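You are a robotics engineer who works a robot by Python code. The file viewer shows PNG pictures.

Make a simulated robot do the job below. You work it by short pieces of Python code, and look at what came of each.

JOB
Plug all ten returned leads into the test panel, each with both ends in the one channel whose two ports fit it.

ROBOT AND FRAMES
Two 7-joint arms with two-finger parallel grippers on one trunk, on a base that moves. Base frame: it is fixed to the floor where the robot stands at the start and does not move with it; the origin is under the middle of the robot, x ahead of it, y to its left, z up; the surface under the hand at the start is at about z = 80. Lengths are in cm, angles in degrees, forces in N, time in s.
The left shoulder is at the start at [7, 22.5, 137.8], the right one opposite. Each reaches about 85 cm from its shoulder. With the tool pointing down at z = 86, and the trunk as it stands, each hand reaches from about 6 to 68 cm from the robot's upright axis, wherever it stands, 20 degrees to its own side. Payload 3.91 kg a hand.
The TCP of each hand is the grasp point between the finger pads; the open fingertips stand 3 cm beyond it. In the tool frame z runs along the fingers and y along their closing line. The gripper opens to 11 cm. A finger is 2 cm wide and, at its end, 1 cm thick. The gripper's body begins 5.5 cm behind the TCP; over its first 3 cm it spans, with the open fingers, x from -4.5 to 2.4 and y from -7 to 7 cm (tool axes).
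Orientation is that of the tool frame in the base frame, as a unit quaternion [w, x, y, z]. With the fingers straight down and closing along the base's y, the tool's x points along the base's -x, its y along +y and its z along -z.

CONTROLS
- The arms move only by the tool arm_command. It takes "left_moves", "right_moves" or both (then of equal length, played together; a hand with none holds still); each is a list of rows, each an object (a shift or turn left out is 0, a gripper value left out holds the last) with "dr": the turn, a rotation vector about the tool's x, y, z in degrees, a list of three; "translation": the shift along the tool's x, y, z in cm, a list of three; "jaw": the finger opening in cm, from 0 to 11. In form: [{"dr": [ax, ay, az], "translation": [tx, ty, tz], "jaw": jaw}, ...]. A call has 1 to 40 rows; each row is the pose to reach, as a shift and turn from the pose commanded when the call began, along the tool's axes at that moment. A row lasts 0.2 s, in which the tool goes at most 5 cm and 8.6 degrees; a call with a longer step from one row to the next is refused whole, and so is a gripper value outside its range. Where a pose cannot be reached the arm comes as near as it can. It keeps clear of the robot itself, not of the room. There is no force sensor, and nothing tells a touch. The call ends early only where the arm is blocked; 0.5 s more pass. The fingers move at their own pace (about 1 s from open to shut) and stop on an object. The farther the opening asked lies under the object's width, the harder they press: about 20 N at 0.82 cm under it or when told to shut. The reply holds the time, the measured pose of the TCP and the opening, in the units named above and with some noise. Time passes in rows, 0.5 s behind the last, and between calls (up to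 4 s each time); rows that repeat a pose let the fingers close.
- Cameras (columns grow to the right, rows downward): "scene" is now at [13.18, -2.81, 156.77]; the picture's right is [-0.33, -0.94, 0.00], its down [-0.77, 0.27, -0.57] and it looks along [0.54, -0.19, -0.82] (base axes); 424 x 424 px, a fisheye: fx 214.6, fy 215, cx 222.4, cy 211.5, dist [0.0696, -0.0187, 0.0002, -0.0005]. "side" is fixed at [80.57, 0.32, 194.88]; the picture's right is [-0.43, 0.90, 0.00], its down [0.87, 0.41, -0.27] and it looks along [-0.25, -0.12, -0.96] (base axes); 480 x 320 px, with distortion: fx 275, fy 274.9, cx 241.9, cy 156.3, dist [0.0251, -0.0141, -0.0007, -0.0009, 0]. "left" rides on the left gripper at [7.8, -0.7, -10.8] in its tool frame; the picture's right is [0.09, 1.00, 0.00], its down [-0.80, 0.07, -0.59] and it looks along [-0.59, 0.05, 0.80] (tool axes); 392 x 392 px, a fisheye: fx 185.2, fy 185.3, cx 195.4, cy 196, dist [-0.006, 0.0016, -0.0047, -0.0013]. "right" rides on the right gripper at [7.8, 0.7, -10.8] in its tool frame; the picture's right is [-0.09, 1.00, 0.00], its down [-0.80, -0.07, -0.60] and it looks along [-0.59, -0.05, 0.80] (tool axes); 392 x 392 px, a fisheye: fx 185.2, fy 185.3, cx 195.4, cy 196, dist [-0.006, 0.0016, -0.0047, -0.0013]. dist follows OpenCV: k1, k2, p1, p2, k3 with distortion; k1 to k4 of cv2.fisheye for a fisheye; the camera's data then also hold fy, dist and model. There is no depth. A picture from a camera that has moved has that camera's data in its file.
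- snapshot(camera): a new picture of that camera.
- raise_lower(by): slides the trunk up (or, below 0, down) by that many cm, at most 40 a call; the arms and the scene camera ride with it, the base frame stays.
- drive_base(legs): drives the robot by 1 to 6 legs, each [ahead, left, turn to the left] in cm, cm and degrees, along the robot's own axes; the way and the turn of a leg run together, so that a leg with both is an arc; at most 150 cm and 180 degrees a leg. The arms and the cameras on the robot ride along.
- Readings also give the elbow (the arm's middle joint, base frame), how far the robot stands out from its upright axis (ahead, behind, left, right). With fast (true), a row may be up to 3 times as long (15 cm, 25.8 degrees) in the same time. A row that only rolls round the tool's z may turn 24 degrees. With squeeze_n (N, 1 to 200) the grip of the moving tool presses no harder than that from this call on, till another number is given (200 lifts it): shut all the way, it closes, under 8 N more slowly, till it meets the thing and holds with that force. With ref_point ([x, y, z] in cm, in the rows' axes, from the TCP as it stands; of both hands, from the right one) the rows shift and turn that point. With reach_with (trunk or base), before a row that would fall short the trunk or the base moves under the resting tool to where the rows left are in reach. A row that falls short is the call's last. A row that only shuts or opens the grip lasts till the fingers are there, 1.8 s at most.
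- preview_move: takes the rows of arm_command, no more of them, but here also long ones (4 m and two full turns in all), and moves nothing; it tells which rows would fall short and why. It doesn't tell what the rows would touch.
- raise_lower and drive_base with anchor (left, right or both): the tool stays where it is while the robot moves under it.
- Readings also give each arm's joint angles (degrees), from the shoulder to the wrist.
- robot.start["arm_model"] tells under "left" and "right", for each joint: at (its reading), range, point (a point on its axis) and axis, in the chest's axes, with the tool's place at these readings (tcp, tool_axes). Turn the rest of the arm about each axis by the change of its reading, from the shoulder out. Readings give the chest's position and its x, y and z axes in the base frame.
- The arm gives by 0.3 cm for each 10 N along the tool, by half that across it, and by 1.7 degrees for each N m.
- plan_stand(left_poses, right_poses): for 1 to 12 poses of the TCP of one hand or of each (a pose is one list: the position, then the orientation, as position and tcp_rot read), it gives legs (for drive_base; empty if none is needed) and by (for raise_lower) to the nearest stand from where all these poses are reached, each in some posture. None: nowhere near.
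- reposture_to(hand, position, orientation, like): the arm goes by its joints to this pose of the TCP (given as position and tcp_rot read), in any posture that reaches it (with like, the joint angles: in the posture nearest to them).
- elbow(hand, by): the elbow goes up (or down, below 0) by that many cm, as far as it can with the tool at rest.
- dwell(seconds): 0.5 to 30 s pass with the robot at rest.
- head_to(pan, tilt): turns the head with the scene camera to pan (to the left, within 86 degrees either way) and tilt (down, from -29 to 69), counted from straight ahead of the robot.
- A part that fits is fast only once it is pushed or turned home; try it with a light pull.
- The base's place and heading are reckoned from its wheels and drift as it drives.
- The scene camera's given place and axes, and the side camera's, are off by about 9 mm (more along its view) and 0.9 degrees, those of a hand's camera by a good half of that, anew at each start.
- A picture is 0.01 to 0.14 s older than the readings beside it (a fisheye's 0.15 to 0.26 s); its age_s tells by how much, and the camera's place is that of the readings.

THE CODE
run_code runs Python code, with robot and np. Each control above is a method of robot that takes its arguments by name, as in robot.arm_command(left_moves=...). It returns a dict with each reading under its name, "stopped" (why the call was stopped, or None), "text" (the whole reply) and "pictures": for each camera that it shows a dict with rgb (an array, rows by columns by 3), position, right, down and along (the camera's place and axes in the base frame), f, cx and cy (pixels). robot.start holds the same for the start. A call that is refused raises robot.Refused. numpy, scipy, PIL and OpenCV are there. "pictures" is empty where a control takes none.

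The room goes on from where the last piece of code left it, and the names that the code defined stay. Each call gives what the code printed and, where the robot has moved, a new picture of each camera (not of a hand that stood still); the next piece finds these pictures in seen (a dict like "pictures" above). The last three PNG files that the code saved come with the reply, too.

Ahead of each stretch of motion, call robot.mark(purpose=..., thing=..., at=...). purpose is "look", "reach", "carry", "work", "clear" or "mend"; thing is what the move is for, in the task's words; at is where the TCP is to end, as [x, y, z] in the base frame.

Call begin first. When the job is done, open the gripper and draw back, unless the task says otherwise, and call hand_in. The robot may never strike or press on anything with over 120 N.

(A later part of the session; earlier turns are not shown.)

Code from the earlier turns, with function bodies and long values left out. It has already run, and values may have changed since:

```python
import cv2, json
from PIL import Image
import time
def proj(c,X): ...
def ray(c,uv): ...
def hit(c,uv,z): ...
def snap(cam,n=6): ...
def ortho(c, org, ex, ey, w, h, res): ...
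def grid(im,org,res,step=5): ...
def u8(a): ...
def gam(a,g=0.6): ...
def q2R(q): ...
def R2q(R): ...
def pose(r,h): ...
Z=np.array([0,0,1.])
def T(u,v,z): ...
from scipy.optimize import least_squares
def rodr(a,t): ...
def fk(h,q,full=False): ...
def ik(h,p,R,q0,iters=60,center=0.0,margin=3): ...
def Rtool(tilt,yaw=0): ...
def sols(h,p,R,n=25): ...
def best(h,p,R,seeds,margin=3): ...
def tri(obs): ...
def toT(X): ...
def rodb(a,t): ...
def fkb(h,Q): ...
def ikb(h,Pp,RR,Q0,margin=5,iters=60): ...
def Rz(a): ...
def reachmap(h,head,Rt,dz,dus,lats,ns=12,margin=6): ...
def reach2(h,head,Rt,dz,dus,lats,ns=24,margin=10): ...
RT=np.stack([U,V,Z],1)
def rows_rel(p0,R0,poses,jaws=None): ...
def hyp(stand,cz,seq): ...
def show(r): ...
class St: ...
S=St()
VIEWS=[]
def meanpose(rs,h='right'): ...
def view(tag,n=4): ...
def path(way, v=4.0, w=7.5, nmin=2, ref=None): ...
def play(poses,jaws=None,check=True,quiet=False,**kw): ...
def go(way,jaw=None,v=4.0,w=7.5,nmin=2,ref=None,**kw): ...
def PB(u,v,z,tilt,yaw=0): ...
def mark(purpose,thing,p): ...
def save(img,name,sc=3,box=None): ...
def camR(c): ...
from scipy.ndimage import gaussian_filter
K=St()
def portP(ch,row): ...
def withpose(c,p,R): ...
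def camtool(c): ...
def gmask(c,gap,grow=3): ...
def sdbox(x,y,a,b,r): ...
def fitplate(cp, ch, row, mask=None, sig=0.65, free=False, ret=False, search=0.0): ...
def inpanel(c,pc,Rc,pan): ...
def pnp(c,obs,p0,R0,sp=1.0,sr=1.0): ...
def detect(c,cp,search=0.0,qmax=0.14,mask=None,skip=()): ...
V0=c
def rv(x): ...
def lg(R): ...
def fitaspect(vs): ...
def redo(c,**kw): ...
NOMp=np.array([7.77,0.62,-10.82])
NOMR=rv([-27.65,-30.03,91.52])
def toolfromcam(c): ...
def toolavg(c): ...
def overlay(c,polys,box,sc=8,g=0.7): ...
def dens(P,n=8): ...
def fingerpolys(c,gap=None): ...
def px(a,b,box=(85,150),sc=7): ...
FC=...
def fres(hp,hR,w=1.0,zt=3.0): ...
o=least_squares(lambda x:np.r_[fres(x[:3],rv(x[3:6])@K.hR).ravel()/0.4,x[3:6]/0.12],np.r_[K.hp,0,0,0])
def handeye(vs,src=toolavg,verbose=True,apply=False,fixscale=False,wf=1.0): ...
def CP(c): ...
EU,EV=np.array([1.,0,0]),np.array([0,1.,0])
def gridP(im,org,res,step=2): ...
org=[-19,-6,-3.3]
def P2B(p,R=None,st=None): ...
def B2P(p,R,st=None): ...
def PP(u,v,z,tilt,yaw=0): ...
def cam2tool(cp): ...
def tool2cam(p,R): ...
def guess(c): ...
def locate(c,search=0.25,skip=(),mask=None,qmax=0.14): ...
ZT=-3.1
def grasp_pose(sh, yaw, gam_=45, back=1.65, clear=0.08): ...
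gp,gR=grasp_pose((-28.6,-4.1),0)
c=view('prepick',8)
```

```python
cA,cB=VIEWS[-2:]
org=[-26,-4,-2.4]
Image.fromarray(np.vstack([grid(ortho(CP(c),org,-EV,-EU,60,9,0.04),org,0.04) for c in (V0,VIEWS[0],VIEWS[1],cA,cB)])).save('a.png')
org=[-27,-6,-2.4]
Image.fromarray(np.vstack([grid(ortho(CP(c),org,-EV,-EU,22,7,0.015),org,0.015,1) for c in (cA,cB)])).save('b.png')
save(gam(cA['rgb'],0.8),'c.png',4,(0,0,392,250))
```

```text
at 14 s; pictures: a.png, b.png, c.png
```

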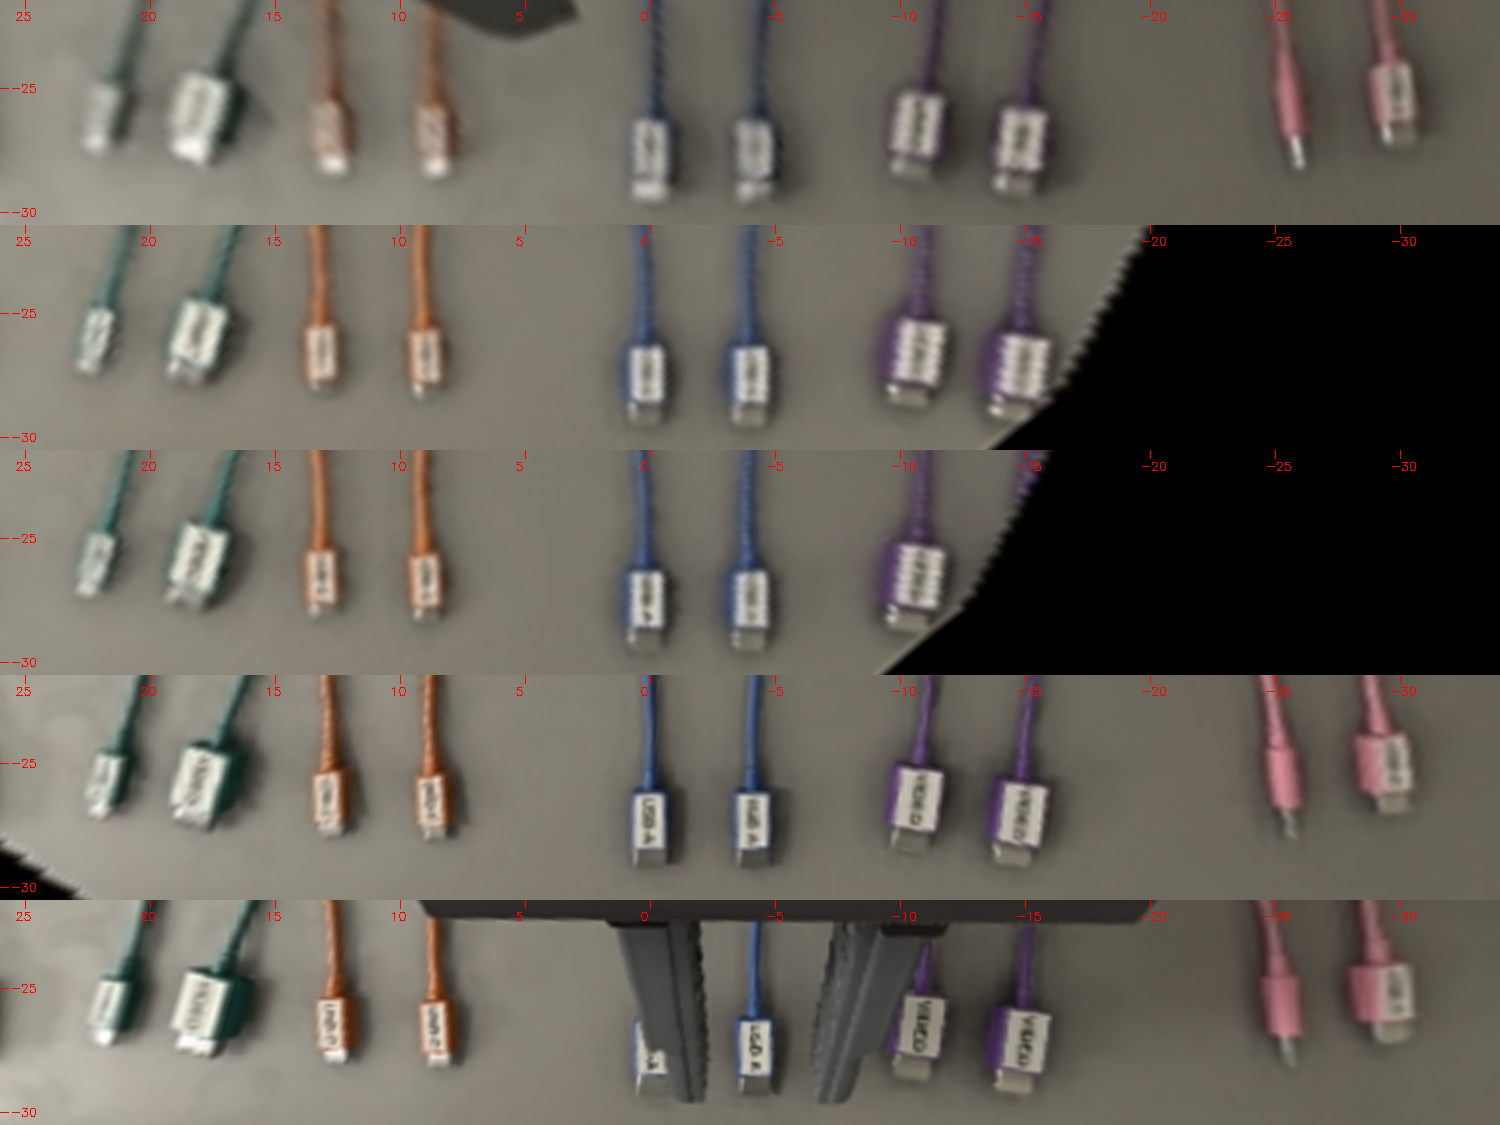

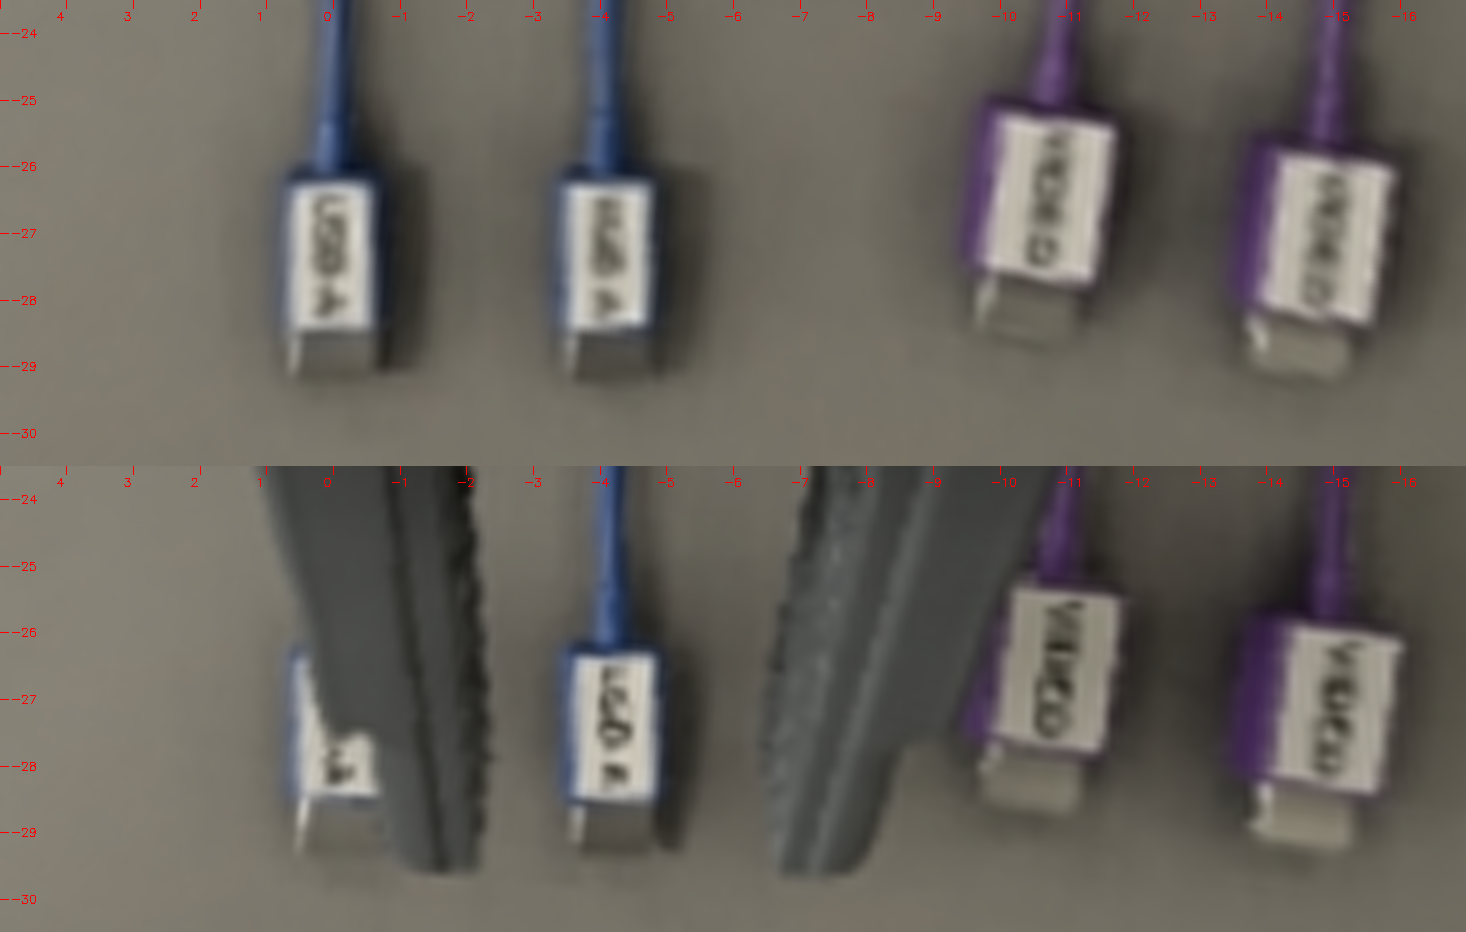

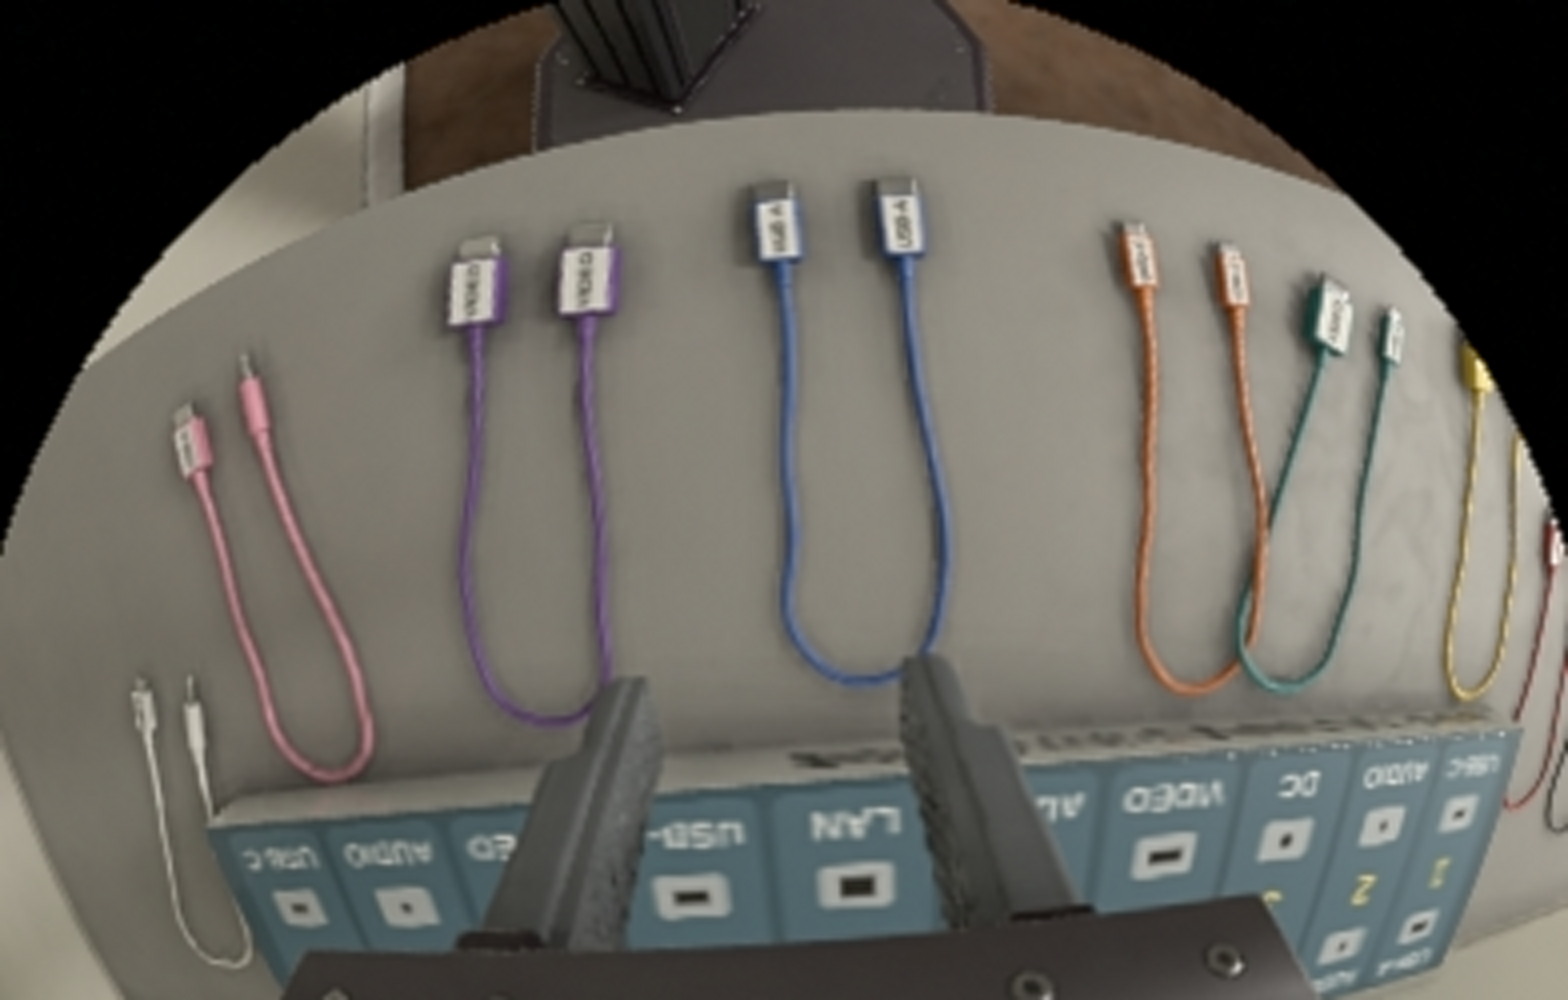

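```python
SH={'USBA':dict(k='box',L=2.45,W=1.55,H=0.85,ll=2.2,lw=1.25,lc=0.0,Lt=0.9,Wt=1.2,Ht=0.45,r0=0.3,r1=0.2),
    'VID':dict(k='box',L=2.65,W=1.95,H=1.05,ll=2.4,lw=1.6,lc=0.0,Lt=0.9,Wt=1.39,Ht=0.445,r0=0.32,r1=0.2),
    'USBC':dict(k='box',L=2.2,W=1.2,H=0.7,ll=2.0,lw=0.95,lc=0.0,Lt=0.62,Wt=0.83,Ht=0.25,r0=0.3,r1=0.22),
    'LAN':dict(k='box',L=2.2,W=1.45,H=1.1,ll=0,lw=0,lc=0.0,Lt=1.3,Wt=1.17,Ht=0.8,r0=0.32,r1=0.2),
    'AUD':dict(k='cyl',L=2.4,W=0.9,H=0.9,Lt=1.25,Wt=0.35,Ht=0.35,r0=0.32,r1=0.22),
    'DC':dict(k='cyl',L=2.4,W=1.05,H=1.05,Lt=1.0,Wt=0.55,Ht=0.55,r0=0.32,r1=0.22)}
def boxfaces(x0,x1,w,h):
    c=lambda x,y,z:[x,y*w/2,z*h/2]
    return [('top',[0,0,1],[c(x0,-1,1),c(x1,-1,1),c(x1,1,1),c(x0,1,1)]),('bot',[0,0,-1],[c(x0,-1,-1),c(x1,-1,-1),c(x1,1,-1),c(x0,1,-1)]),
            ('l',[0,1,0],[c(x0,1,-1),c(x1,1,-1),c(x1,1,1),c(x0,1,1)]),('r',[0,-1,0],[c(x0,-1,-1),c(x1,-1,-1),c(x1,-1,1),c(x0,-1,1)]),
            ('f',[1,0,0],[c(x1,-1,-1),c(x1,1,-1),c(x1,1,1),c(x1,-1,1)]),('b',[-1,0,0],[c(x0,-1,-1),c(x0,1,-1),c(x0,1,1),c(x0,-1,1)])]
_an=np.linspace(0,2*np.pi,16,endpoint=False)
def cone(x0,r0,x1,r1): return np.array([[x,r*np.cos(a),r*np.sin(a)] for x,r in((x0,r0),(x1,r1)) for a in _an])
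def parts(sh,cam):
    # convex point sets in painting order; cam: the camera's place in the plug's frame
    def bx(n,x0,x1,w,h):
        F=boxfaces(x0,x1,w,h); out=[(n,np.array([p for f in F for p in f[2]]))]
        for nm,nn,ps in F:
            if nm in('top','bot') and (cam-np.array(ps[0]))@nn>0: out.append((n+nm,np.array(ps)))
        return out
    if sh['k']=='box':
        body=bx('body',-sh['L'],0,sh['W'],sh['H']); tip=bx('tip',0,sh['Lt'],sh['Wt'],sh['Ht'])
        if sh['ll']>0 and (cam[2]>0 or sh.get('both')):
            xc=-sh['L']/2+sh['lc']; z=np.sign(cam[2])*sh['H']/2
            body+=[('label',np.array([[xc+a*sh['ll']/2,b*sh['lw']/2,z] for a,b in((-1,-1),(1,-1),(1,1),(-1,1))])),('text',np.array([[xc+a*sh['ll']*0.42,b*0.22,z] for a,b in((-1,-1),(1,-1),(1,1),(-1,1))]))]
    else:
        body=[('body',cone(-sh['L'],sh['W']/2,0,sh['W']/2))]; tip=[('tip',cone(0,sh['Wt']/2,sh['Lt'],sh['Wt']/2))]
    rel=[('rel',cone(-sh['L'],sh['r0'],-sh['L']-1.5,sh['r1']))]
    return (tip if cam[0]<0 else [])+(rel if cam[0]>-sh['L'] else [])+body+(tip if cam[0]>=0 else [])+(rel if cam[0]<=-sh['L'] else [])
def hullpts(uv):
    return uv[cv2.convexHull((uv*16).astype(np.float32),returnPoints=False).ravel()]
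def polysd(uv,gx,gy):
    h=hullpts(uv); e=np.roll(h,-1,0)-h; ln=np.hypot(*e.T); k=ln>1e-6; h=h[k]; n=np.stack([e[k,1],-e[k,0]],1)/ln[k,None]
    if len(h)<3: return np.full(gx.shape,9.)
    if ((h.mean(0)-h)*n).sum()>0: n=-n
    return (gx[...,None]*n[:,0]+gy[...,None]*n[:,1]-(h*n).sum(1)).max(-1)
class PF:
    # one picture of one plug; cp is the camera in the frame in which the plug's pose is given
    def __init__(o,cp,sh,p,R,mask=None,sig=0.65,pad=3.0,notip=False):
        o.cp=cp; o.sig=sig; ps=parts(sh,R.T@(cp['position']-p)); o.names=[n for n,_ in ps]
        uv=[proj(cp,q@R.T+p) for n,q in ps]; al=np.vstack(uv)
        x0,y0=np.maximum(np.floor(al.min(0)-pad-3),0).astype(int); x1,y1=np.minimum(np.ceil(al.max(0)+pad+4),cp['rgb'].shape[1::-1]).astype(int); o.box=(x0,y0,x1,y1)
        o.gx,o.gy=np.meshgrid((np.arange(x0*2,x1*2)+.5)/2-.5,(np.arange(y0*2,y1*2)+.5)/2-.5); X,Y=np.meshgrid(np.arange(x0,x1)*1.,np.arange(y0,y1)*1.)
        d=np.min([polysd(u,X,Y) for u,n in zip(uv,o.names) if n!='rel' and not(notip and n.startswith('tip'))]+[polysd(proj(cp,cone(-sh['L'],sh['r0'],-sh['L']-0.7,sh['r0'])@R.T+p),X,Y)],0)
        sel=d<pad
        if mask is not None: sel&=~mask[y0:y1,x0:x1]
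        o.sel=sel; o.img=cp['rgb'][y0:y1,x0:x1][sel]; o.w=np.ones(sel.sum())
        if 'text' in o.names: o.w[(polysd(uv[o.names.index('text')],X,Y)<0.8)[sel]]=0.15
        st=max(3.5,np.ptp(al,axis=0).max()/9); xs=np.arange(x0,x1+st,st); ys=np.arange(y0,y1+st,st)
        B=np.maximum(0,1-abs(X[sel][:,None,None]-xs[:,None])/st)*np.maximum(0,1-abs(Y[sel][:,None,None]-ys[None,:])/st); B=B.reshape(sel.sum(),-1); o.B=B[:,B.sum(0)>0.3]
        o.Y=o.img@np.array([.33,.34,.33]); o.Ch=np.stack([o.img[:,0]-o.img[:,1],o.img[:,2]-(o.img[:,0]+o.img[:,1])/2],1)
    def res(o,sh,p,R,model=False):
        ps=parts(sh,R.T@(o.cp['position']-p)); Ls={'bg':np.ones(o.gx.shape)}
        for n,q in ps:
            a=np.clip(0.5-2*polysd(proj(o.cp,q@R.T+p),o.gx,o.gy),0,1)
            for k in Ls: Ls[k]=Ls[k]*(1-a)
            Ls[n]=a
        def dn(L):
            L=gaussian_filter(L,o.sig*2); return ((L[::2,::2]+L[1::2,::2]+L[::2,1::2]+L[1::2,1::2])/4)[o.sel]
        A=np.stack([dn(L) for L in Ls.values()],1); w=o.w[:,None]
        def sol(A,y,lam):
            Aw=A*w; co=np.linalg.solve(Aw.T@Aw+np.diag(lam),Aw.T@(y*w)); return A@co
        lam=np.full(A.shape[1],0.05); ym=o.Y.mean()
        yl=sol(np.hstack([A,A[:,:1]*o.B]),(o.Y-ym)[:,None],np.r_[lam,np.full(o.B.shape[1],0.15)])+ym; yc=sol(A,o.Ch,lam)
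        if model: return yl[:,0],yc
        return np.r_[(yl[:,0]-o.Y)*o.w,((yc-o.Ch)*w).ravel()]/8
def plugpolys(cp,sh,p,R):
    out=[]
    for n,q in parts(sh,R.T@(cp['position']-p)):
        if n=='text': continue
        h=hullpts(proj(cp,q@R.T+p)); out.append((np.vstack([h,h[:1]]),(255,0,0) if n!='label' else (0,160,0)))
    return out
def plugimg(cp,sh,p,R,size=380,half=None,extra=[]):
    c0=proj(cp,p+R@[-0.9,0,0]); half=half or int(max(14,2.7*cp['f']/np.linalg.norm(p-cp['position']))); sc=max(2,size//(2*half))
    x0,y0=np.clip(np.round(c0-half).astype(int),0,np.array(cp['rgb'].shape[1::-1])-2*half)
    im=overlay(cp,plugpolys(cp,sh,p,R)+extra,(x0,y0,x0+2*half,y0+2*half),sc,0.8); return cv2.resize(im,(size,size),interpolation=cv2.INTER_AREA)
def lsq(f,n,step,it=12,fs=1.5):
    x=np.zeros(n); step=np.asarray(step,float)
    for k in range(it):
        e=f(x); J=np.stack([(f(x+np.eye(n)[i]*step[i])-e) for i in range(n)],1); w=1/np.sqrt(1+(e/fs)**2); w[-n:]=1
        H=(J*w[:,None]).T@J; dx=-np.linalg.solve(H+1e-6*np.eye(n),(J*w[:,None]).T@e); dx*=min(1,12/max(abs(dx).max(),1e-9))*(1.3 if k<it-3 else 1); x=x+dx*step
        if abs(dx).max()<0.08: break
    return x,np.sqrt(np.diag(np.linalg.inv(H+1e-6*np.eye(n))))*step,e
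def Rplug(yaw): return Rz(yaw+180)
def fitlying(cs,sh,u,v,yaw,zb,free=(),rounds=2,zsd=0.5):
    sh=dict(sh); out=None
    for rd in range(rounds):
        pf=[PF(CP(c),sh,np.array([u,v,zb+sh['H']/2]),Rplug(yaw),gmask(c,c['gap'],1)) for c in cs]; pf=[q for q in pf if q.sel.sum()>60]
        def un(x):
            s2=dict(sh)
            for k,d in zip(free,x[4:]): s2[k]=sh[k]+d
            if s2['k']=='cyl': s2['H']=s2['W']
            return s2,np.array([u+x[0],v+x[1],zb+x[3]+s2['H']/2]),Rplug(yaw+x[2])
        pr=np.r_[1,1,20,zsd,np.full(len(free),0.1)]
        x,sd,e=lsq(lambda x:np.r_[np.concatenate([q.res(*un(x)) for q in pf]),x/pr],4+len(free),np.r_[.01,.01,.3,.01,np.full(len(free),.01)],it=8)
        sh=un(x)[0]; u+=x[0]; v+=x[1]; yaw+=x[2]; zb+=x[3]
    print('u %.3f v %.3f yaw %.1f bottom %.3f axis %.3f top %.3f'%(u,v,yaw,zb,zb+sh['H']/2,zb+sh['H']),{k:round(float(sh[k]),3) for k in free},'rms %.2f'%e.std(),'sd',sd[:4].round(3))
    return dict(sh=sh,u=u,v=v,yaw=yaw,zb=zb,p=np.array([u,v,zb+sh['H']/2]),R=Rplug(yaw))
t0=time.time()
vs=[V0,VIEWS[0],VIEWS[1],cA]; fr=('L','W','H','ll','lw','Lt')
PL={}
PL['blueR']=fitlying(vs,SH['USBA'],-28.5,-4.1,0,-3.1,fr); PL['blueL']=fitlying(vs,SH['USBA'],-28.5,0.0,0,-3.1,fr)
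PL['purpL']=fitlying(vs,SH['VID'],-27.7,-10.45,-6,-3.1,fr); PL['oraR']=fitlying(vs,SH['USBC'],-27.6,8.85,1,-3.1,fr); PL['tealV']=fitlying(vs,SH['VID'],-26.9,18.3,-18,-3.1,fr)
print(time.time()-t0)
Image.fromarray(np.vstack([np.hstack([plugimg(CP(c),PL[k]['sh'],PL[k]['p'],PL[k]['R'],280) for k in PL]) for c in vs+[cB]])).save('a.png')
```

```text
u -28.642 v -4.124 yaw 0.9 bottom -3.420 axis -3.001 top -2.582 {'L': 2.411, 'W': 1.491, 'H': 0.838, 'll': 2.187, 'lw': 1.24, 'Lt': 0.854} rms 0.60 sd [0.009 0.004 0.133 0.038]
u -28.656 v 0.072 yaw 0.7 bottom -3.322 axis -2.950 top -2.579 {'L': 2.414, 'W': 1.479, 'H': 0.743, 'll': 2.178, 'lw': 1.229, 'Lt': 0.776} rms 0.60 sd [0.008 0.004 0.127 0.034]
u -27.791 v -10.528 yaw -7.8 bottom -3.507 axis -2.909 top -2.310 {'L': 2.62, 'W': 1.776, 'H': 1.197, 'll': 2.455, 'lw': 1.733, 'Lt': 0.959} rms 0.59 sd [0.008 0.005 0.139 0.032]
u -27.770 v 8.932 yaw 3.7 bottom -3.220 axis -3.004 top -2.789 {'L': 2.157, 'W': 1.26, 'H': 0.431, 'll': 1.958, 'lw': 0.961, 'Lt': 0.436} rms 0.66 sd [0.012 0.006 0.164 0.023]
u -27.067 v 18.447 yaw -17.3 bottom -3.470 axis -2.905 top -2.341 {'L': 2.618, 'W': 1.741, 'H': 1.13, 'll': 2.393, 'lw': 1.703, 'Lt': 0.629} rms 0.64 sd [0.013 0.009 0.156 0.022]
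43.939286947250366
at 14 s; pictures: a.png
```

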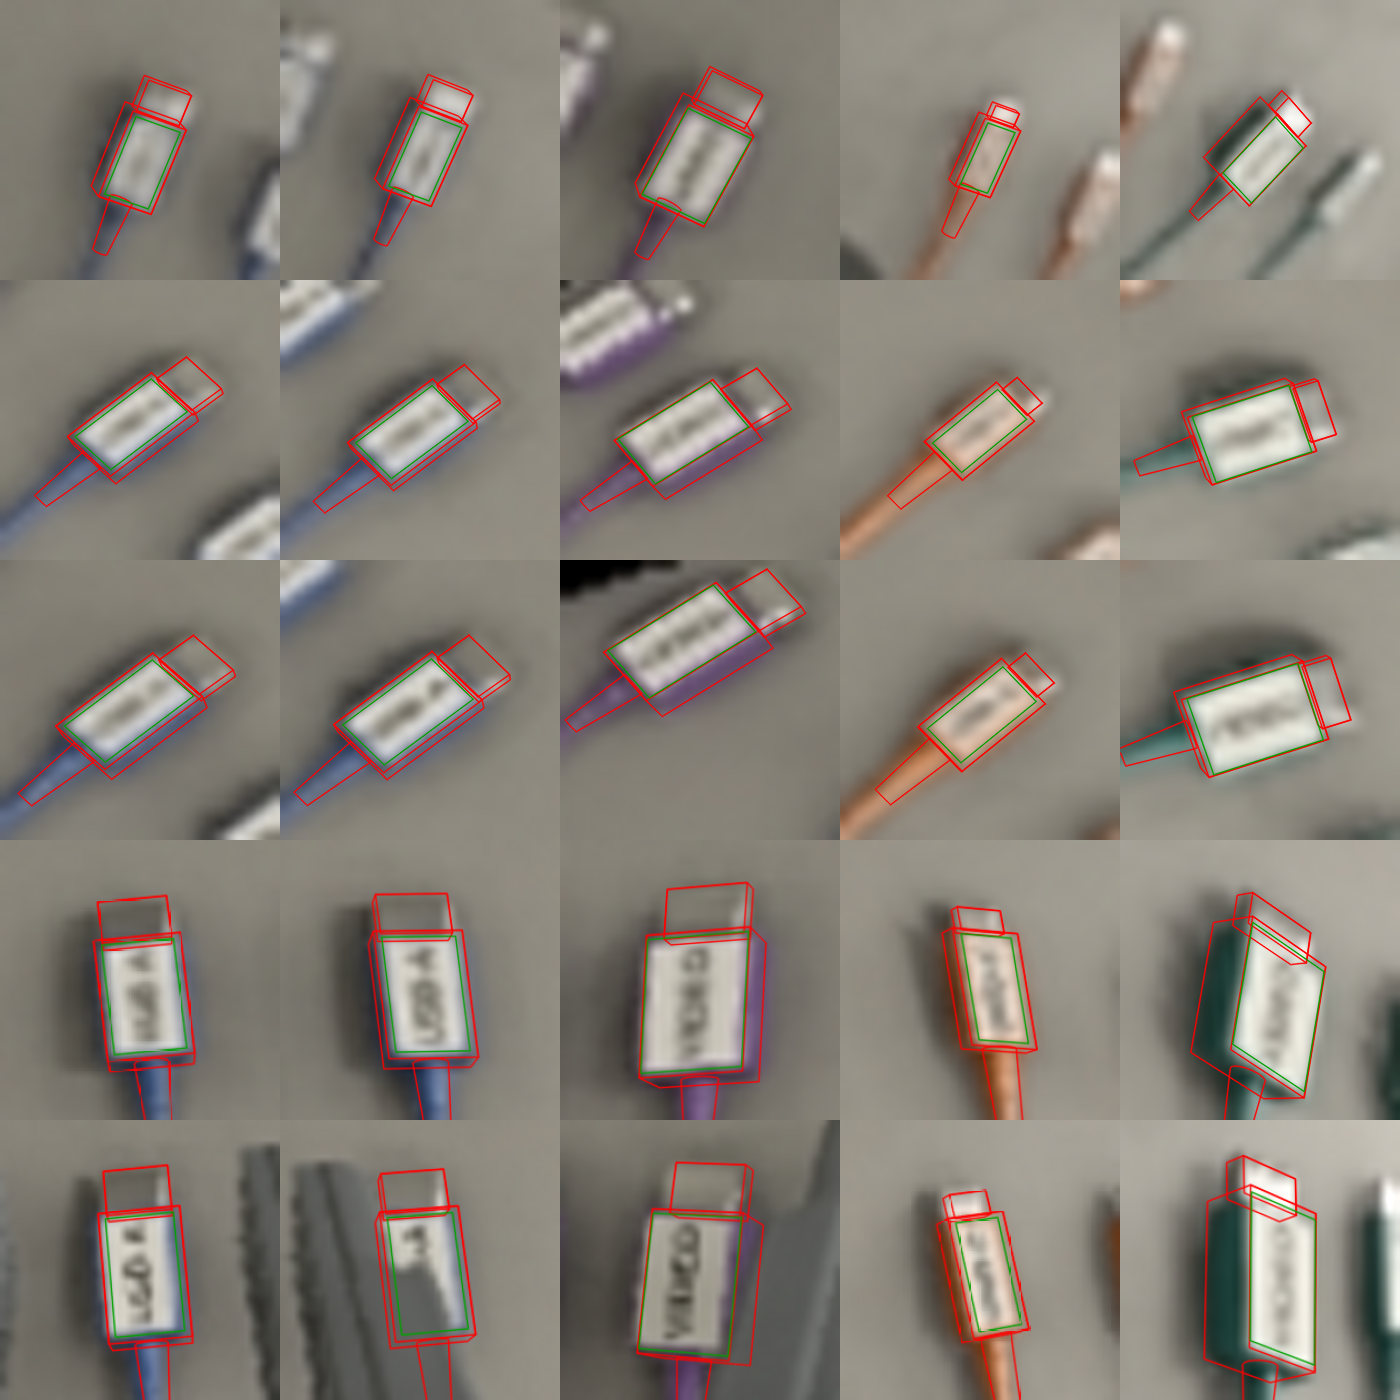

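```python
def orthof(c,org,ex,ey,w,h,res):
    xs=(np.arange(int(w/res))-int(w/res)/2+.5)*res; ys=(np.arange(int(h/res))-int(h/res)/2+.5)*res
    X=np.asarray(org,float)+xs[None,:,None]*np.asarray(ex)+ys[:,None,None]*np.asarray(ey)
    uv=proj(c,X).astype(np.float32)
    return cv2.remap(c['rgb'].astype(np.float32),uv[...,0],uv[...,1],cv2.INTER_CUBIC)
def hp_(im,s0,s1): g=im.mean(2); return gaussian_filter(g,s0)-gaussian_filter(g,s1)
ims=[u8(128+25*hp_(orthof(CP(c),[-20,0,-3.4],-EV,-EU,70,28,0.05),3,20)) for c in (VIEWS[1],cA)]
Image.fromarray(np.vstack(ims)).save('a.png')
# front face of the panel
Image.fromarray(np.vstack([ortho(CP(c),[-7.9,0,-1.7],-EV,-Z,70,6,0.05) for c in (V0,VIEWS[0],VIEWS[1],cA)])).save('b.png')
def cablepos(c,u,v,z,col):
    im=orthof(CP(c),[u,v,z],EV,EU,2.4,3,0.02); pr=im.mean(0); ch=pr@np.array(col,float); ch=ch-np.linspace(ch[:10].mean(),ch[-10:].mean(),len(ch)); x=(np.arange(len(ch))-len(ch)/2+.5)*.02
    w=np.maximum(ch-0.2*ch.max(),0); return v+(w*x).sum()/w.sum()
for nm,u,v,col in(('blue',-16,0.8,[-1,0,1]),('blue',-18,-4.5,[-1,0,1]),('purple',-17,-11.6,[.5,-1,.5]),('orange',-17,9.1,[1,0,-1]),('orange',-17,14.2,[1,0,-1])):
    cs=[V0,VIEWS[0],VIEWS[1],cA]
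    if v>5: cs=cs[1:]
    z0=-3.2; vv=np.array([cablepos(c,u,v,z0,col) for c in cs]); sl=np.array([(v-c['cp'][0][1])/(z0-c['cp'][0][2]) for c in cs])
    co=np.polyfit(sl,vv,1); print(nm,'centre z',round(z0-co[0],3),vv.round(3),sl.round(2))
```

```text
blue centre z -3.206 [0.852 0.858 0.852 0.848] [-0.47  0.19  0.22 -0.2 ]
blue centre z -3.201 [-4.555 -4.555 -4.553 -4.553] [-0.35  0.31  0.36  0.  ]
purple centre z -3.186 [-11.525 -11.542 -11.529 -11.522] [-0.19  0.47  0.54  0.27]
orange centre z -3.17 [8.99  8.984 9.002] [ 0.    0.   -0.51]
orange centre z -2.809 [14.208 14.213 14.438] [-0.11 -0.13 -0.7 ]
at 14 s; pictures: a.png, b.png
```

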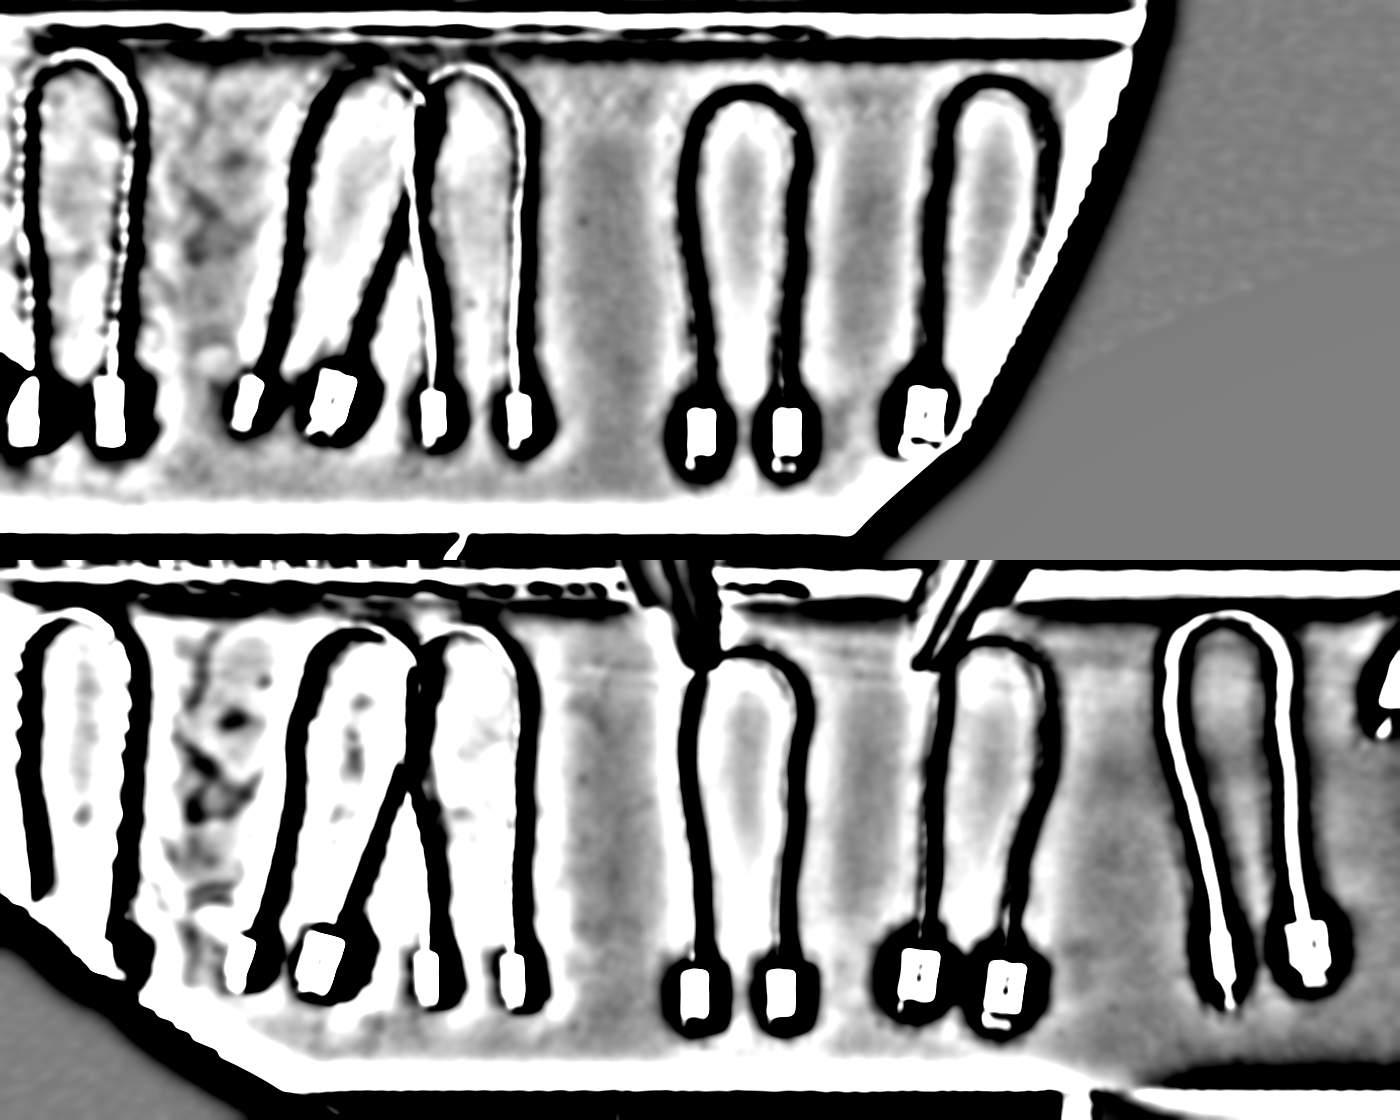

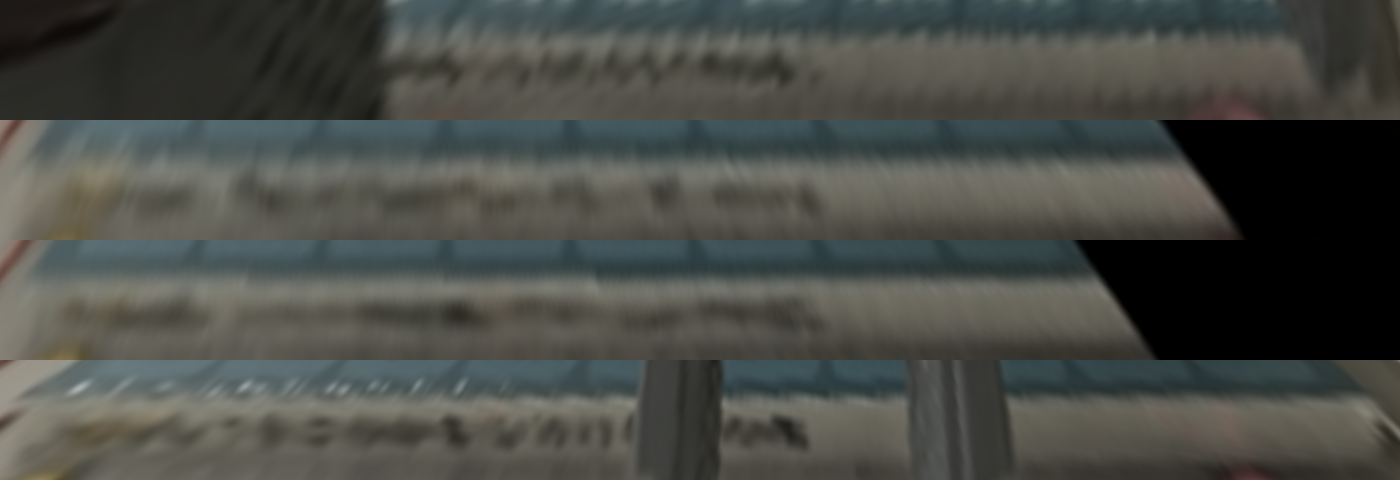

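```python
ZT=-3.40
def _res(o,sh,p,R,model=False):
    ps=parts(sh,R.T@(o.cp['position']-p)); Ls={'bg':np.ones(o.gx.shape,np.float32)}
    for n,q in ps:
        a=np.clip(0.5-2*polysd(proj(o.cp,q@R.T+p),o.gx,o.gy),0,1)
        for k in Ls: Ls[k]=Ls[k]*(1-a)
        Ls[n]=a
    LL=np.stack(list(Ls.values()),-1); LL=(LL[::2,::2]+LL[1::2,::2]+LL[::2,1::2]+LL[1::2,1::2])/4
    A=gaussian_filter(LL,(o.sig,o.sig,0))[o.sel]; Ac=gaussian_filter(LL,(PF.sigc,PF.sigc,0))[o.sel]; w=o.w[:,None]
    def sol(A,y,lam):
        Aw=A*w; co=np.linalg.solve(Aw.T@Aw+np.diag(lam),Aw.T@(y*w)); return A@co
    lam=np.full(A.shape[1],0.05); ym=o.Y.mean()
    yl=sol(np.hstack([A,A[:,:1]*o.B]),(o.Y-ym)[:,None],np.r_[lam,np.full(o.B.shape[1],0.15)])+ym; yc=sol(Ac,o.Ch,lam)
    if model: return yl[:,0],yc
    return np.r_[(yl[:,0]-o.Y)*o.w,((yc-o.Ch)*w).ravel()]/8
PF.res=_res
for sc_ in(0.65,0.9,1.1,1.3,1.5):
    PF.sigc=sc_; out=[]
    for k in('blueR','purpL','oraR'):
        q=PF(CP(cA),PL[k]['sh'],PL[k]['p'],PL[k]['R']); e=q.res(PL[k]['sh'],PL[k]['p'],PL[k]['R']); out.append(e[q.sel.sum():].std().round(3))
    print(sc_,out)
PF.sigc=1.1
SH['USBA'].update(H=0.81,L=2.41,W=1.55,ll=2.18,lw=1.235,Lt=0.85); SH['VID'].update(H=1.07,L=2.62,W=1.95,ll=2.43,lw=1.72,Lt=0.9); SH['USBC'].update(H=0.61,L=2.16,W=1.2,ll=1.96,lw=0.96,Lt=0.55)
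for k,ty,u,v,yw in(('blueR','USBA',-28.64,-4.12,1),('blueL','USBA',-28.65,0.07,1),('purpL','VID',-27.79,-10.53,-8),('purpR','VID',-28.4,-14.6,-8),('oraR','USBC',-27.77,8.93,3),('oraL','USBC',-27.6,13.1,3),('tealV','VID',-27.07,18.45,-17),('tealC','USBC',-26.8,22.4,-15),('pinkA','USBA',-26.1,-29.7,7),('pinkJ','AUD',-26.7,-25.6,8)):
    PL[k]=fitlying(vs,SH[ty],u,v,yw,ZT,('L','W','H','ll','lw','Lt') if ty!='AUD' else ('L','W','Lt'),zsd=0.003); PL[k]['ty']=ty
def camfromplugs(c,names,sp=0.3,sr=0.2):
    p0,R0=c['cp']; m=gmask(c,c['gap'],1)
    pf=[(PF(CP(c),PL[k]['sh'],PL[k]['p'],PL[k]['R'],m),PL[k]) for k in names]; pf=[q for q in pf if q[0].sel.sum()>100]
    def f(x):
        cp=withpose(c,p0+x[:3],rv(x[3:])@R0); E=[]
        for q,d in pf: q.cp=cp; E.append(q.res(d['sh'],d['p'],d['R']))
        return np.r_[np.concatenate(E),x[:3]/sp,x[3:]/sr]
    x,sd,e=lsq(f,6,[.01,.01,.01,.04,.04,.04]); c['cp']=(p0+x[:3],rv(x[3:])@R0); t=cam2tool(c['cp']); cm=B2P(*c['cmd'],c['stand'])
    print(c['tag'],'shift',x.round(3),'sd',sd.round(3),'tool',t[0].round(2),'vis-cmd',(t[0]-cm[0]).round(2),lg(t[1]@cm[1].T).round(2))
camfromplugs(cB,list(PL)); camfromplugs(cB,list(PL))
_=fitlying([cB],PL['blueR']['sh'],PL['blueR']['u'],PL['blueR']['v'],1,ZT)
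```

```text
0.65 [np.float64(0.384), np.float64(0.381), np.float64(0.44)]
0.9 [np.float64(0.307), np.float64(0.31), np.float64(0.346)]
1.1 [np.float64(0.272), np.float64(0.281), np.float64(0.316)]
1.3 [np.float64(0.258), np.float64(0.281), np.float64(0.325)]
1.5 [np.float64(0.267), np.float64(0.305), np.float64(0.365)]
u -28.641 v -4.125 yaw 0.8 bottom -3.400 axis -2.993 top -2.585 {'L': 2.406, 'W': 1.479, 'H': 0.814, 'll': 2.186, 'lw': 1.236, 'Lt': 0.844} rms 0.57 sd [0.009 0.004 0.137 0.003]
u -28.644 v 0.070 yaw 0.8 bottom -3.399 axis -2.993 top -2.587 {'L': 2.377, 'W': 1.445, 'H': 0.812, 'll': 2.182, 'lw': 1.23, 'Lt': 0.792} rms 0.56 sd [0.009 0.004 0.128 0.003]
u -27.780 v -10.545 yaw -7.5 bottom -3.399 axis -2.873 top -2.347 {'L': 2.598, 'W': 1.791, 'H': 1.053, 'll': 2.401, 'lw': 1.728, 'Lt': 0.967} rms 0.57 sd [0.008 0.005 0.139 0.003]
u -28.363 v -14.716 yaw -7.2 bottom -3.401 axis -2.881 top -2.361 {'L': 2.585, 'W': 1.767, 'H': 1.04, 'll': 2.384, 'lw': 1.719, 'Lt': 0.914} rms 0.54 sd [0.01  0.006 0.186 0.003]
u -27.781 v 8.926 yaw 4.0 bottom -3.397 axis -3.097 top -2.797 {'L': 2.128, 'W': 1.198, 'H': 0.6, 'll': 1.999, 'lw': 0.947, 'Lt': 0.541} rms 0.63 sd [0.013 0.006 0.159 0.003]
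u -27.608 v 13.155 yaw 2.5 bottom -3.398 axis -3.093 top -2.787 {'L': 2.101, 'W': 1.149, 'H': 0.611, 'll': 1.9, 'lw': 0.868, 'Lt': 0.456} rms 0.61 sd [0.013 0.009 0.193 0.003]
u -27.060 v 18.445 yaw -17.3 bottom -3.401 axis -2.874 top -2.347 {'L': 2.599, 'W': 1.731, 'H': 1.054, 'll': 2.368, 'lw': 1.683, 'Lt': 0.668} rms 0.63 sd [0.013 0.009 0.152 0.003]
u -26.764 v 22.525 yaw -18.7 bottom -3.403 axis -3.080 top -2.757 {'L': 2.032, 'W': 0.886, 'H': 0.646, 'll': 1.813, 'lw': 0.936, 'Lt': 0.601} rms 0.49 sd [0.02  0.013 0.237 0.003]
Traceback (most recent call last):
  File "code24", line 26, in <module>
    PL[k]=fitlying(vs,SH[ty],u,v,yw,ZT,('L','W','H','ll','lw','Lt') if ty!='AUD' else ('L','W','Lt'),zsd=0.003); PL[k]['ty']=ty
          ~~~~~~~~^^^^^^^^^^^^^^^^^^^^^^^^^^^^^^^^^^^^^^^^^^^^^^^^^^^^^^^^^^^^^^^^^^^^^^^^^^^^^^^^^^^^^^^^^^^^^
  File "code22", line 89, in fitlying
    pf=[PF(CP(c),sh,np.array([u,v,zb+sh['H']/2]),Rplug(yaw),gmask(c,c['gap'],1)) for c in cs]; pf=[q for q in pf if q.sel.sum()>60]
        ~~^^^^^^^^^^^^^^^^^^^^^^^^^^^^^^^^^^^^^^^^^^^^^^^^^^^^^^^^^^^^^^^^^^^^^^
  File "code22", line 51, in __init__
    B=np.maximum(0,1-abs(X[sel][:,None,None]-xs[:,None])/st)*np.maximum(0,1-abs(Y[sel][:,None,None]-ys[None,:])/st); B=B.reshape(sel.sum(),-1); o.B=B[:,B.sum(0)>0.3]
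                                                                                                                       ~~~~~~~~~^^^^^^^^^^^^^^
ValueError: cannot reshape array of size 0 into shape (0,newaxis)
at 14 s; pictures: none, as the robot has not moved
```

```python
PF.sigc=1.2
def inview(cp,p):
    uv=proj(cp,p); return np.hypot(uv[0]-cp['cx'],uv[1]-cp['cy'])<195 and min(uv)>8 and max(uv)<384
def mkpf(cp,sh,p,R,m,**kw):
    if not inview(cp,p): return None
    try: q=PF(cp,sh,p,R,m,**kw)
    except ValueError: return None
    return q if q.sel.sum()>60 else None
def fitlying(cs,sh,u,v,yaw,zb,free=(),rounds=2,zsd=0.003,quiet=False):
    sh=dict(sh)
    for rd in range(rounds):
        pf=[mkpf(CP(c),sh,np.array([u,v,zb+sh['H']/2]),Rplug(yaw),gmask(c,c['gap'],1)) for c in cs]; pf=[q for q in pf if q]
        def un(x):
            s2=dict(sh)
            for k,d in zip(free,x[4:]): s2[k]=sh[k]+d
            if s2['k']=='cyl': s2['H']=s2['W']
            return s2,np.array([u+x[0],v+x[1],zb+x[3]+s2['H']/2]),Rplug(yaw+x[2])
        pr=np.r_[1,1,20,zsd,np.full(len(free),0.1)]
        x,sd,e=lsq(lambda x:np.r_[np.concatenate([q.res(*un(x)) for q in pf]),x/pr],4+len(free),np.r_[.01,.01,.3,.01,np.full(len(free),.01)],it=8)
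        sh=un(x)[0]; u+=x[0]; v+=x[1]; yaw+=x[2]; zb+=x[3]
    if not quiet: print('u %.3f v %.3f yaw %.1f bottom %.3f axis %.3f top %.3f'%(u,v,yaw,zb,zb+sh['H']/2,zb+sh['H']),{k:round(float(sh[k]),3) for k in free},'rms %.2f'%e.std(),'sd',sd[:4].round(3),len(pf))
    return dict(sh=sh,u=u,v=v,yaw=yaw,zb=zb,p=np.array([u,v,zb+sh['H']/2]),R=Rplug(yaw))
for k,ty,u,v,yw in(('pinkA','USBA',-26.1,-29.7,7),('pinkJ','AUD',-26.7,-25.6,8)):
    PL[k]=fitlying(vs,SH[ty],u,v,yw,ZT,('L','W','H','ll','lw','Lt') if ty!='AUD' else ('L','W','Lt'),zsd=0.003); PL[k]['ty']=ty
def camfromplugs(c,names,sp=0.3,sr=0.2):
    p0,R0=c['cp']; m=gmask(c,c['gap'],1)
    pf=[(mkpf(CP(c),PL[k]['sh'],PL[k]['p'],PL[k]['R'],m),PL[k]) for k in names]; pf=[q for q in pf if q[0]]
    def f(x):
        cp=withpose(c,p0+x[:3],rv(x[3:])@R0); E=[]
        for q,d in pf: q.cp=cp; E.append(q.res(d['sh'],d['p'],d['R']))
        return np.r_[np.concatenate(E),x[:3]/sp,x[3:]/sr]
    x,sd,e=lsq(f,6,[.01,.01,.01,.04,.04,.04]); c['cp']=(p0+x[:3],rv(x[3:])@R0); t=cam2tool(c['cp']); cm=B2P(*c['cmd'],c['stand'])
    print(c['tag'],'shift',x.round(3),'sd',sd.round(3),'tool',t[0].round(2),'vis-cmd',(t[0]-cm[0]).round(2),lg(t[1]@cm[1].T).round(2))
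camfromplugs(cB,list(PL)); camfromplugs(cB,list(PL))
_=fitlying([cB],PL['blueR']['sh'],PL['blueR']['u'],PL['blueR']['v'],1,ZT,zsd=0.5)
cB['good']=True
handeye([V0]+VIEWS,wf=0); handeye([V0]+VIEWS,wf=1)
Image.fromarray(np.vstack([np.hstack([plugimg(CP(cB),PL[k]['sh'],PL[k]['p'],PL[k]['R'],280) for k in list(PL)[i:i+5]]) for i in(0,5)])).save('a.png')
```

```text
u -26.227 v -30.050 yaw 7.7 bottom -3.398 axis -2.984 top -2.570 {'L': 2.221, 'W': 1.243, 'H': 0.828, 'll': 2.341, 'lw': 0.717, 'Lt': 0.937} rms 0.44 sd [0.017 0.01  0.23  0.003] 2
u -26.846 v -25.891 yaw 7.4 bottom -3.390 axis -2.958 top -2.526 {'L': 2.271, 'W': 0.864, 'Lt': 1.266} rms 0.54 sd [0.015 0.007 0.186 0.003] 2
prepick shift [ 0.264  0.114 -0.091  0.033  0.728  0.276] sd [0.003 0.003 0.002 0.007 0.01  0.007] tool [-25.09  -4.05   3.75] vis-cmd [-0.06  0.05 -0.06] [-0.19  0.79  0.05]
prepick shift [ 0.214  0.004 -0.033 -0.014  0.644 -0.007] sd [0.003 0.003 0.002 0.007 0.01  0.007] tool [-25.02  -4.05   3.74] vis-cmd [ 0.02  0.05 -0.07] [-0.2   1.43  0.04]
u -28.699 v -4.148 yaw 1.3 bottom -3.618 axis -3.211 top -2.803 {} rms 0.68 sd [0.009 0.003 0.116 0.039] 1
hp [  7.713   0.685 -10.424] +- [0.094 0.132 0.154] dR [-0.4   0.27 -0.  ] pitch 6.369 +- 0.021 sp 7.1614 tilt [0.04 0.05] sdz 0.176
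 panel 0 [77.388  7.146 83.461] [ 0.04  0.05 -0.41]
 panel 1 [77.107  7.304 83.461] [ 0.04  0.05 -0.42]
 rms [0.173 0.046 0.078 0.048 0.54  0.152] fingers 1.07
   start [ 0.   -0.   -0.05 -0.03 -0.16  0.  ]
   stand [-0.06 -0.01  0.13 -0.07  0.17 -0.04]
   low [ 0.03 -0.02  0.06 -0.04  0.12 -0.02]
   mid [ 0.11 -0.04 -0.08 -0.06 -0.04 -0.03]
   look [-0.29  0.07  0.05  0.06 -0.13  0.2 ]
   A [ 0.32 -0.06 -0.1  -0.01 -0.42 -0.28]
   prepick [-0.07  0.06  0.    0.05  1.33  0.2 ]
hp [  7.617   0.694 -10.203] +- [0.042 0.034 0.061] dR [-0.38  0.28  0.03] pitch 6.378 +- 0.017 sp 7.1715 tilt [0.02 0.06] sdz 0.106
 panel 0 [77.533  7.176 83.2  ] [ 0.02  0.06 -0.45]
 panel 1 [77.15   7.323 83.2  ] [ 0.02  0.06 -0.47]
 rms [0.187 0.057 0.08  0.049 0.54  0.149] fingers 0.6
   start [-0.   -0.   -0.02 -0.03 -0.16  0.  ]
   stand [-0.09 -0.03  0.15 -0.07  0.18 -0.05]
   low [ 0.01 -0.04  0.07 -0.04  0.14 -0.03]
   mid [ 0.04 -0.05 -0.09 -0.06 -0.04 -0.04]
   look [-0.39  0.08  0.02  0.04 -0.13  0.19]
   A [ 0.28 -0.04 -0.09 -0.01 -0.43 -0.29]
   prepick [ 0.04  0.1  -0.01  0.07  1.33  0.17]
at 14 s; pictures: a.png
```

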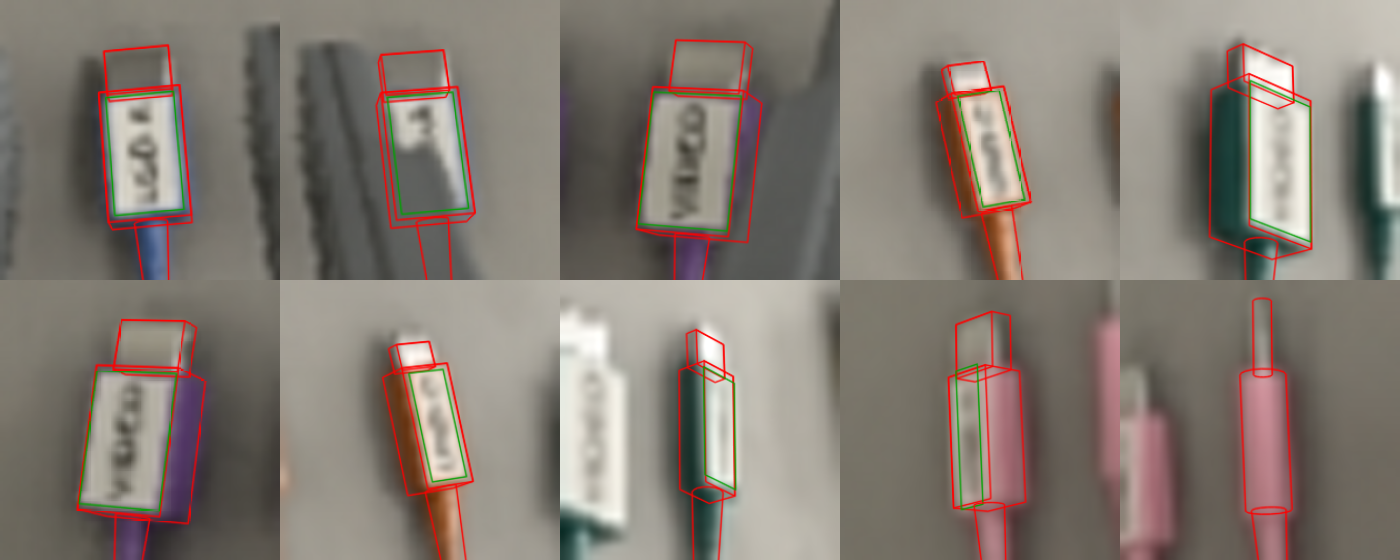

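```python
f_=6.4/K.pitch; K.pitch=6.4; K.sp=7.2
for c in [V0]+VIEWS: c['cp']=(c['cp'][0]*f_,c['cp'][1])
for d in PL.values(): d['p'][:2]*=f_; d['u']*=f_; d['v']*=f_
cB['cp']=guess(cB); camfromplugs(cB,list(PL),sr=0.012)
S.D=cam2tool(cB['cp'])[0]-B2P(*cB['cmd'])[0]
d=PL['blueR']; gp,gR=grasp_pose((d['u'],d['v']),d['yaw'],back=1.7,clear=0.0); print(gp,S.D)
mark('reach','the blue USB-A lead',P2B(gp))
go([P2B(gp+[0,0,0.12]-S.D,gR)],v=1.6); c=view('pick0',8); c['cp']=guess(c); camfromplugs(c,list(PL),sr=0.012)
save(gam(c['rgb'],0.8),'a.png',8,(100,120,300,250))
```

```text
prepick shift [ 0.006  0.099 -0.033  0.037  0.068  0.164] sd [0.003 0.003 0.002 0.006 0.008 0.006] tool [-25.21  -4.06   3.79] vis-cmd [-0.17  0.04 -0.02] [-0.19  0.13 -0.06]
[-25.5718747   -4.0861413   -0.57157288] [-0.17037973  0.0353851  -0.02115035]
t 15.2 rows 4 tcp [51.7   3.43 82.76] meas-cmd [-0.18  0.01  0.09] [-0.18  0.3  -0.05] gap 3.25 q [5.8, 70.1, -44.9, 89.1, -75.3, 19.1, 146.7] chest 131.66
pick0 shift [0.105 0.076 0.141 0.12  0.095 0.186] sd [0.002 0.002 0.001 0.005 0.008 0.005] tool [-25.48  -4.01  -0.15] vis-cmd [-0.08  0.11  0.28] [-0.14  0.42  0.17]
at 15 s; pictures: scene, right, side, a.png
```

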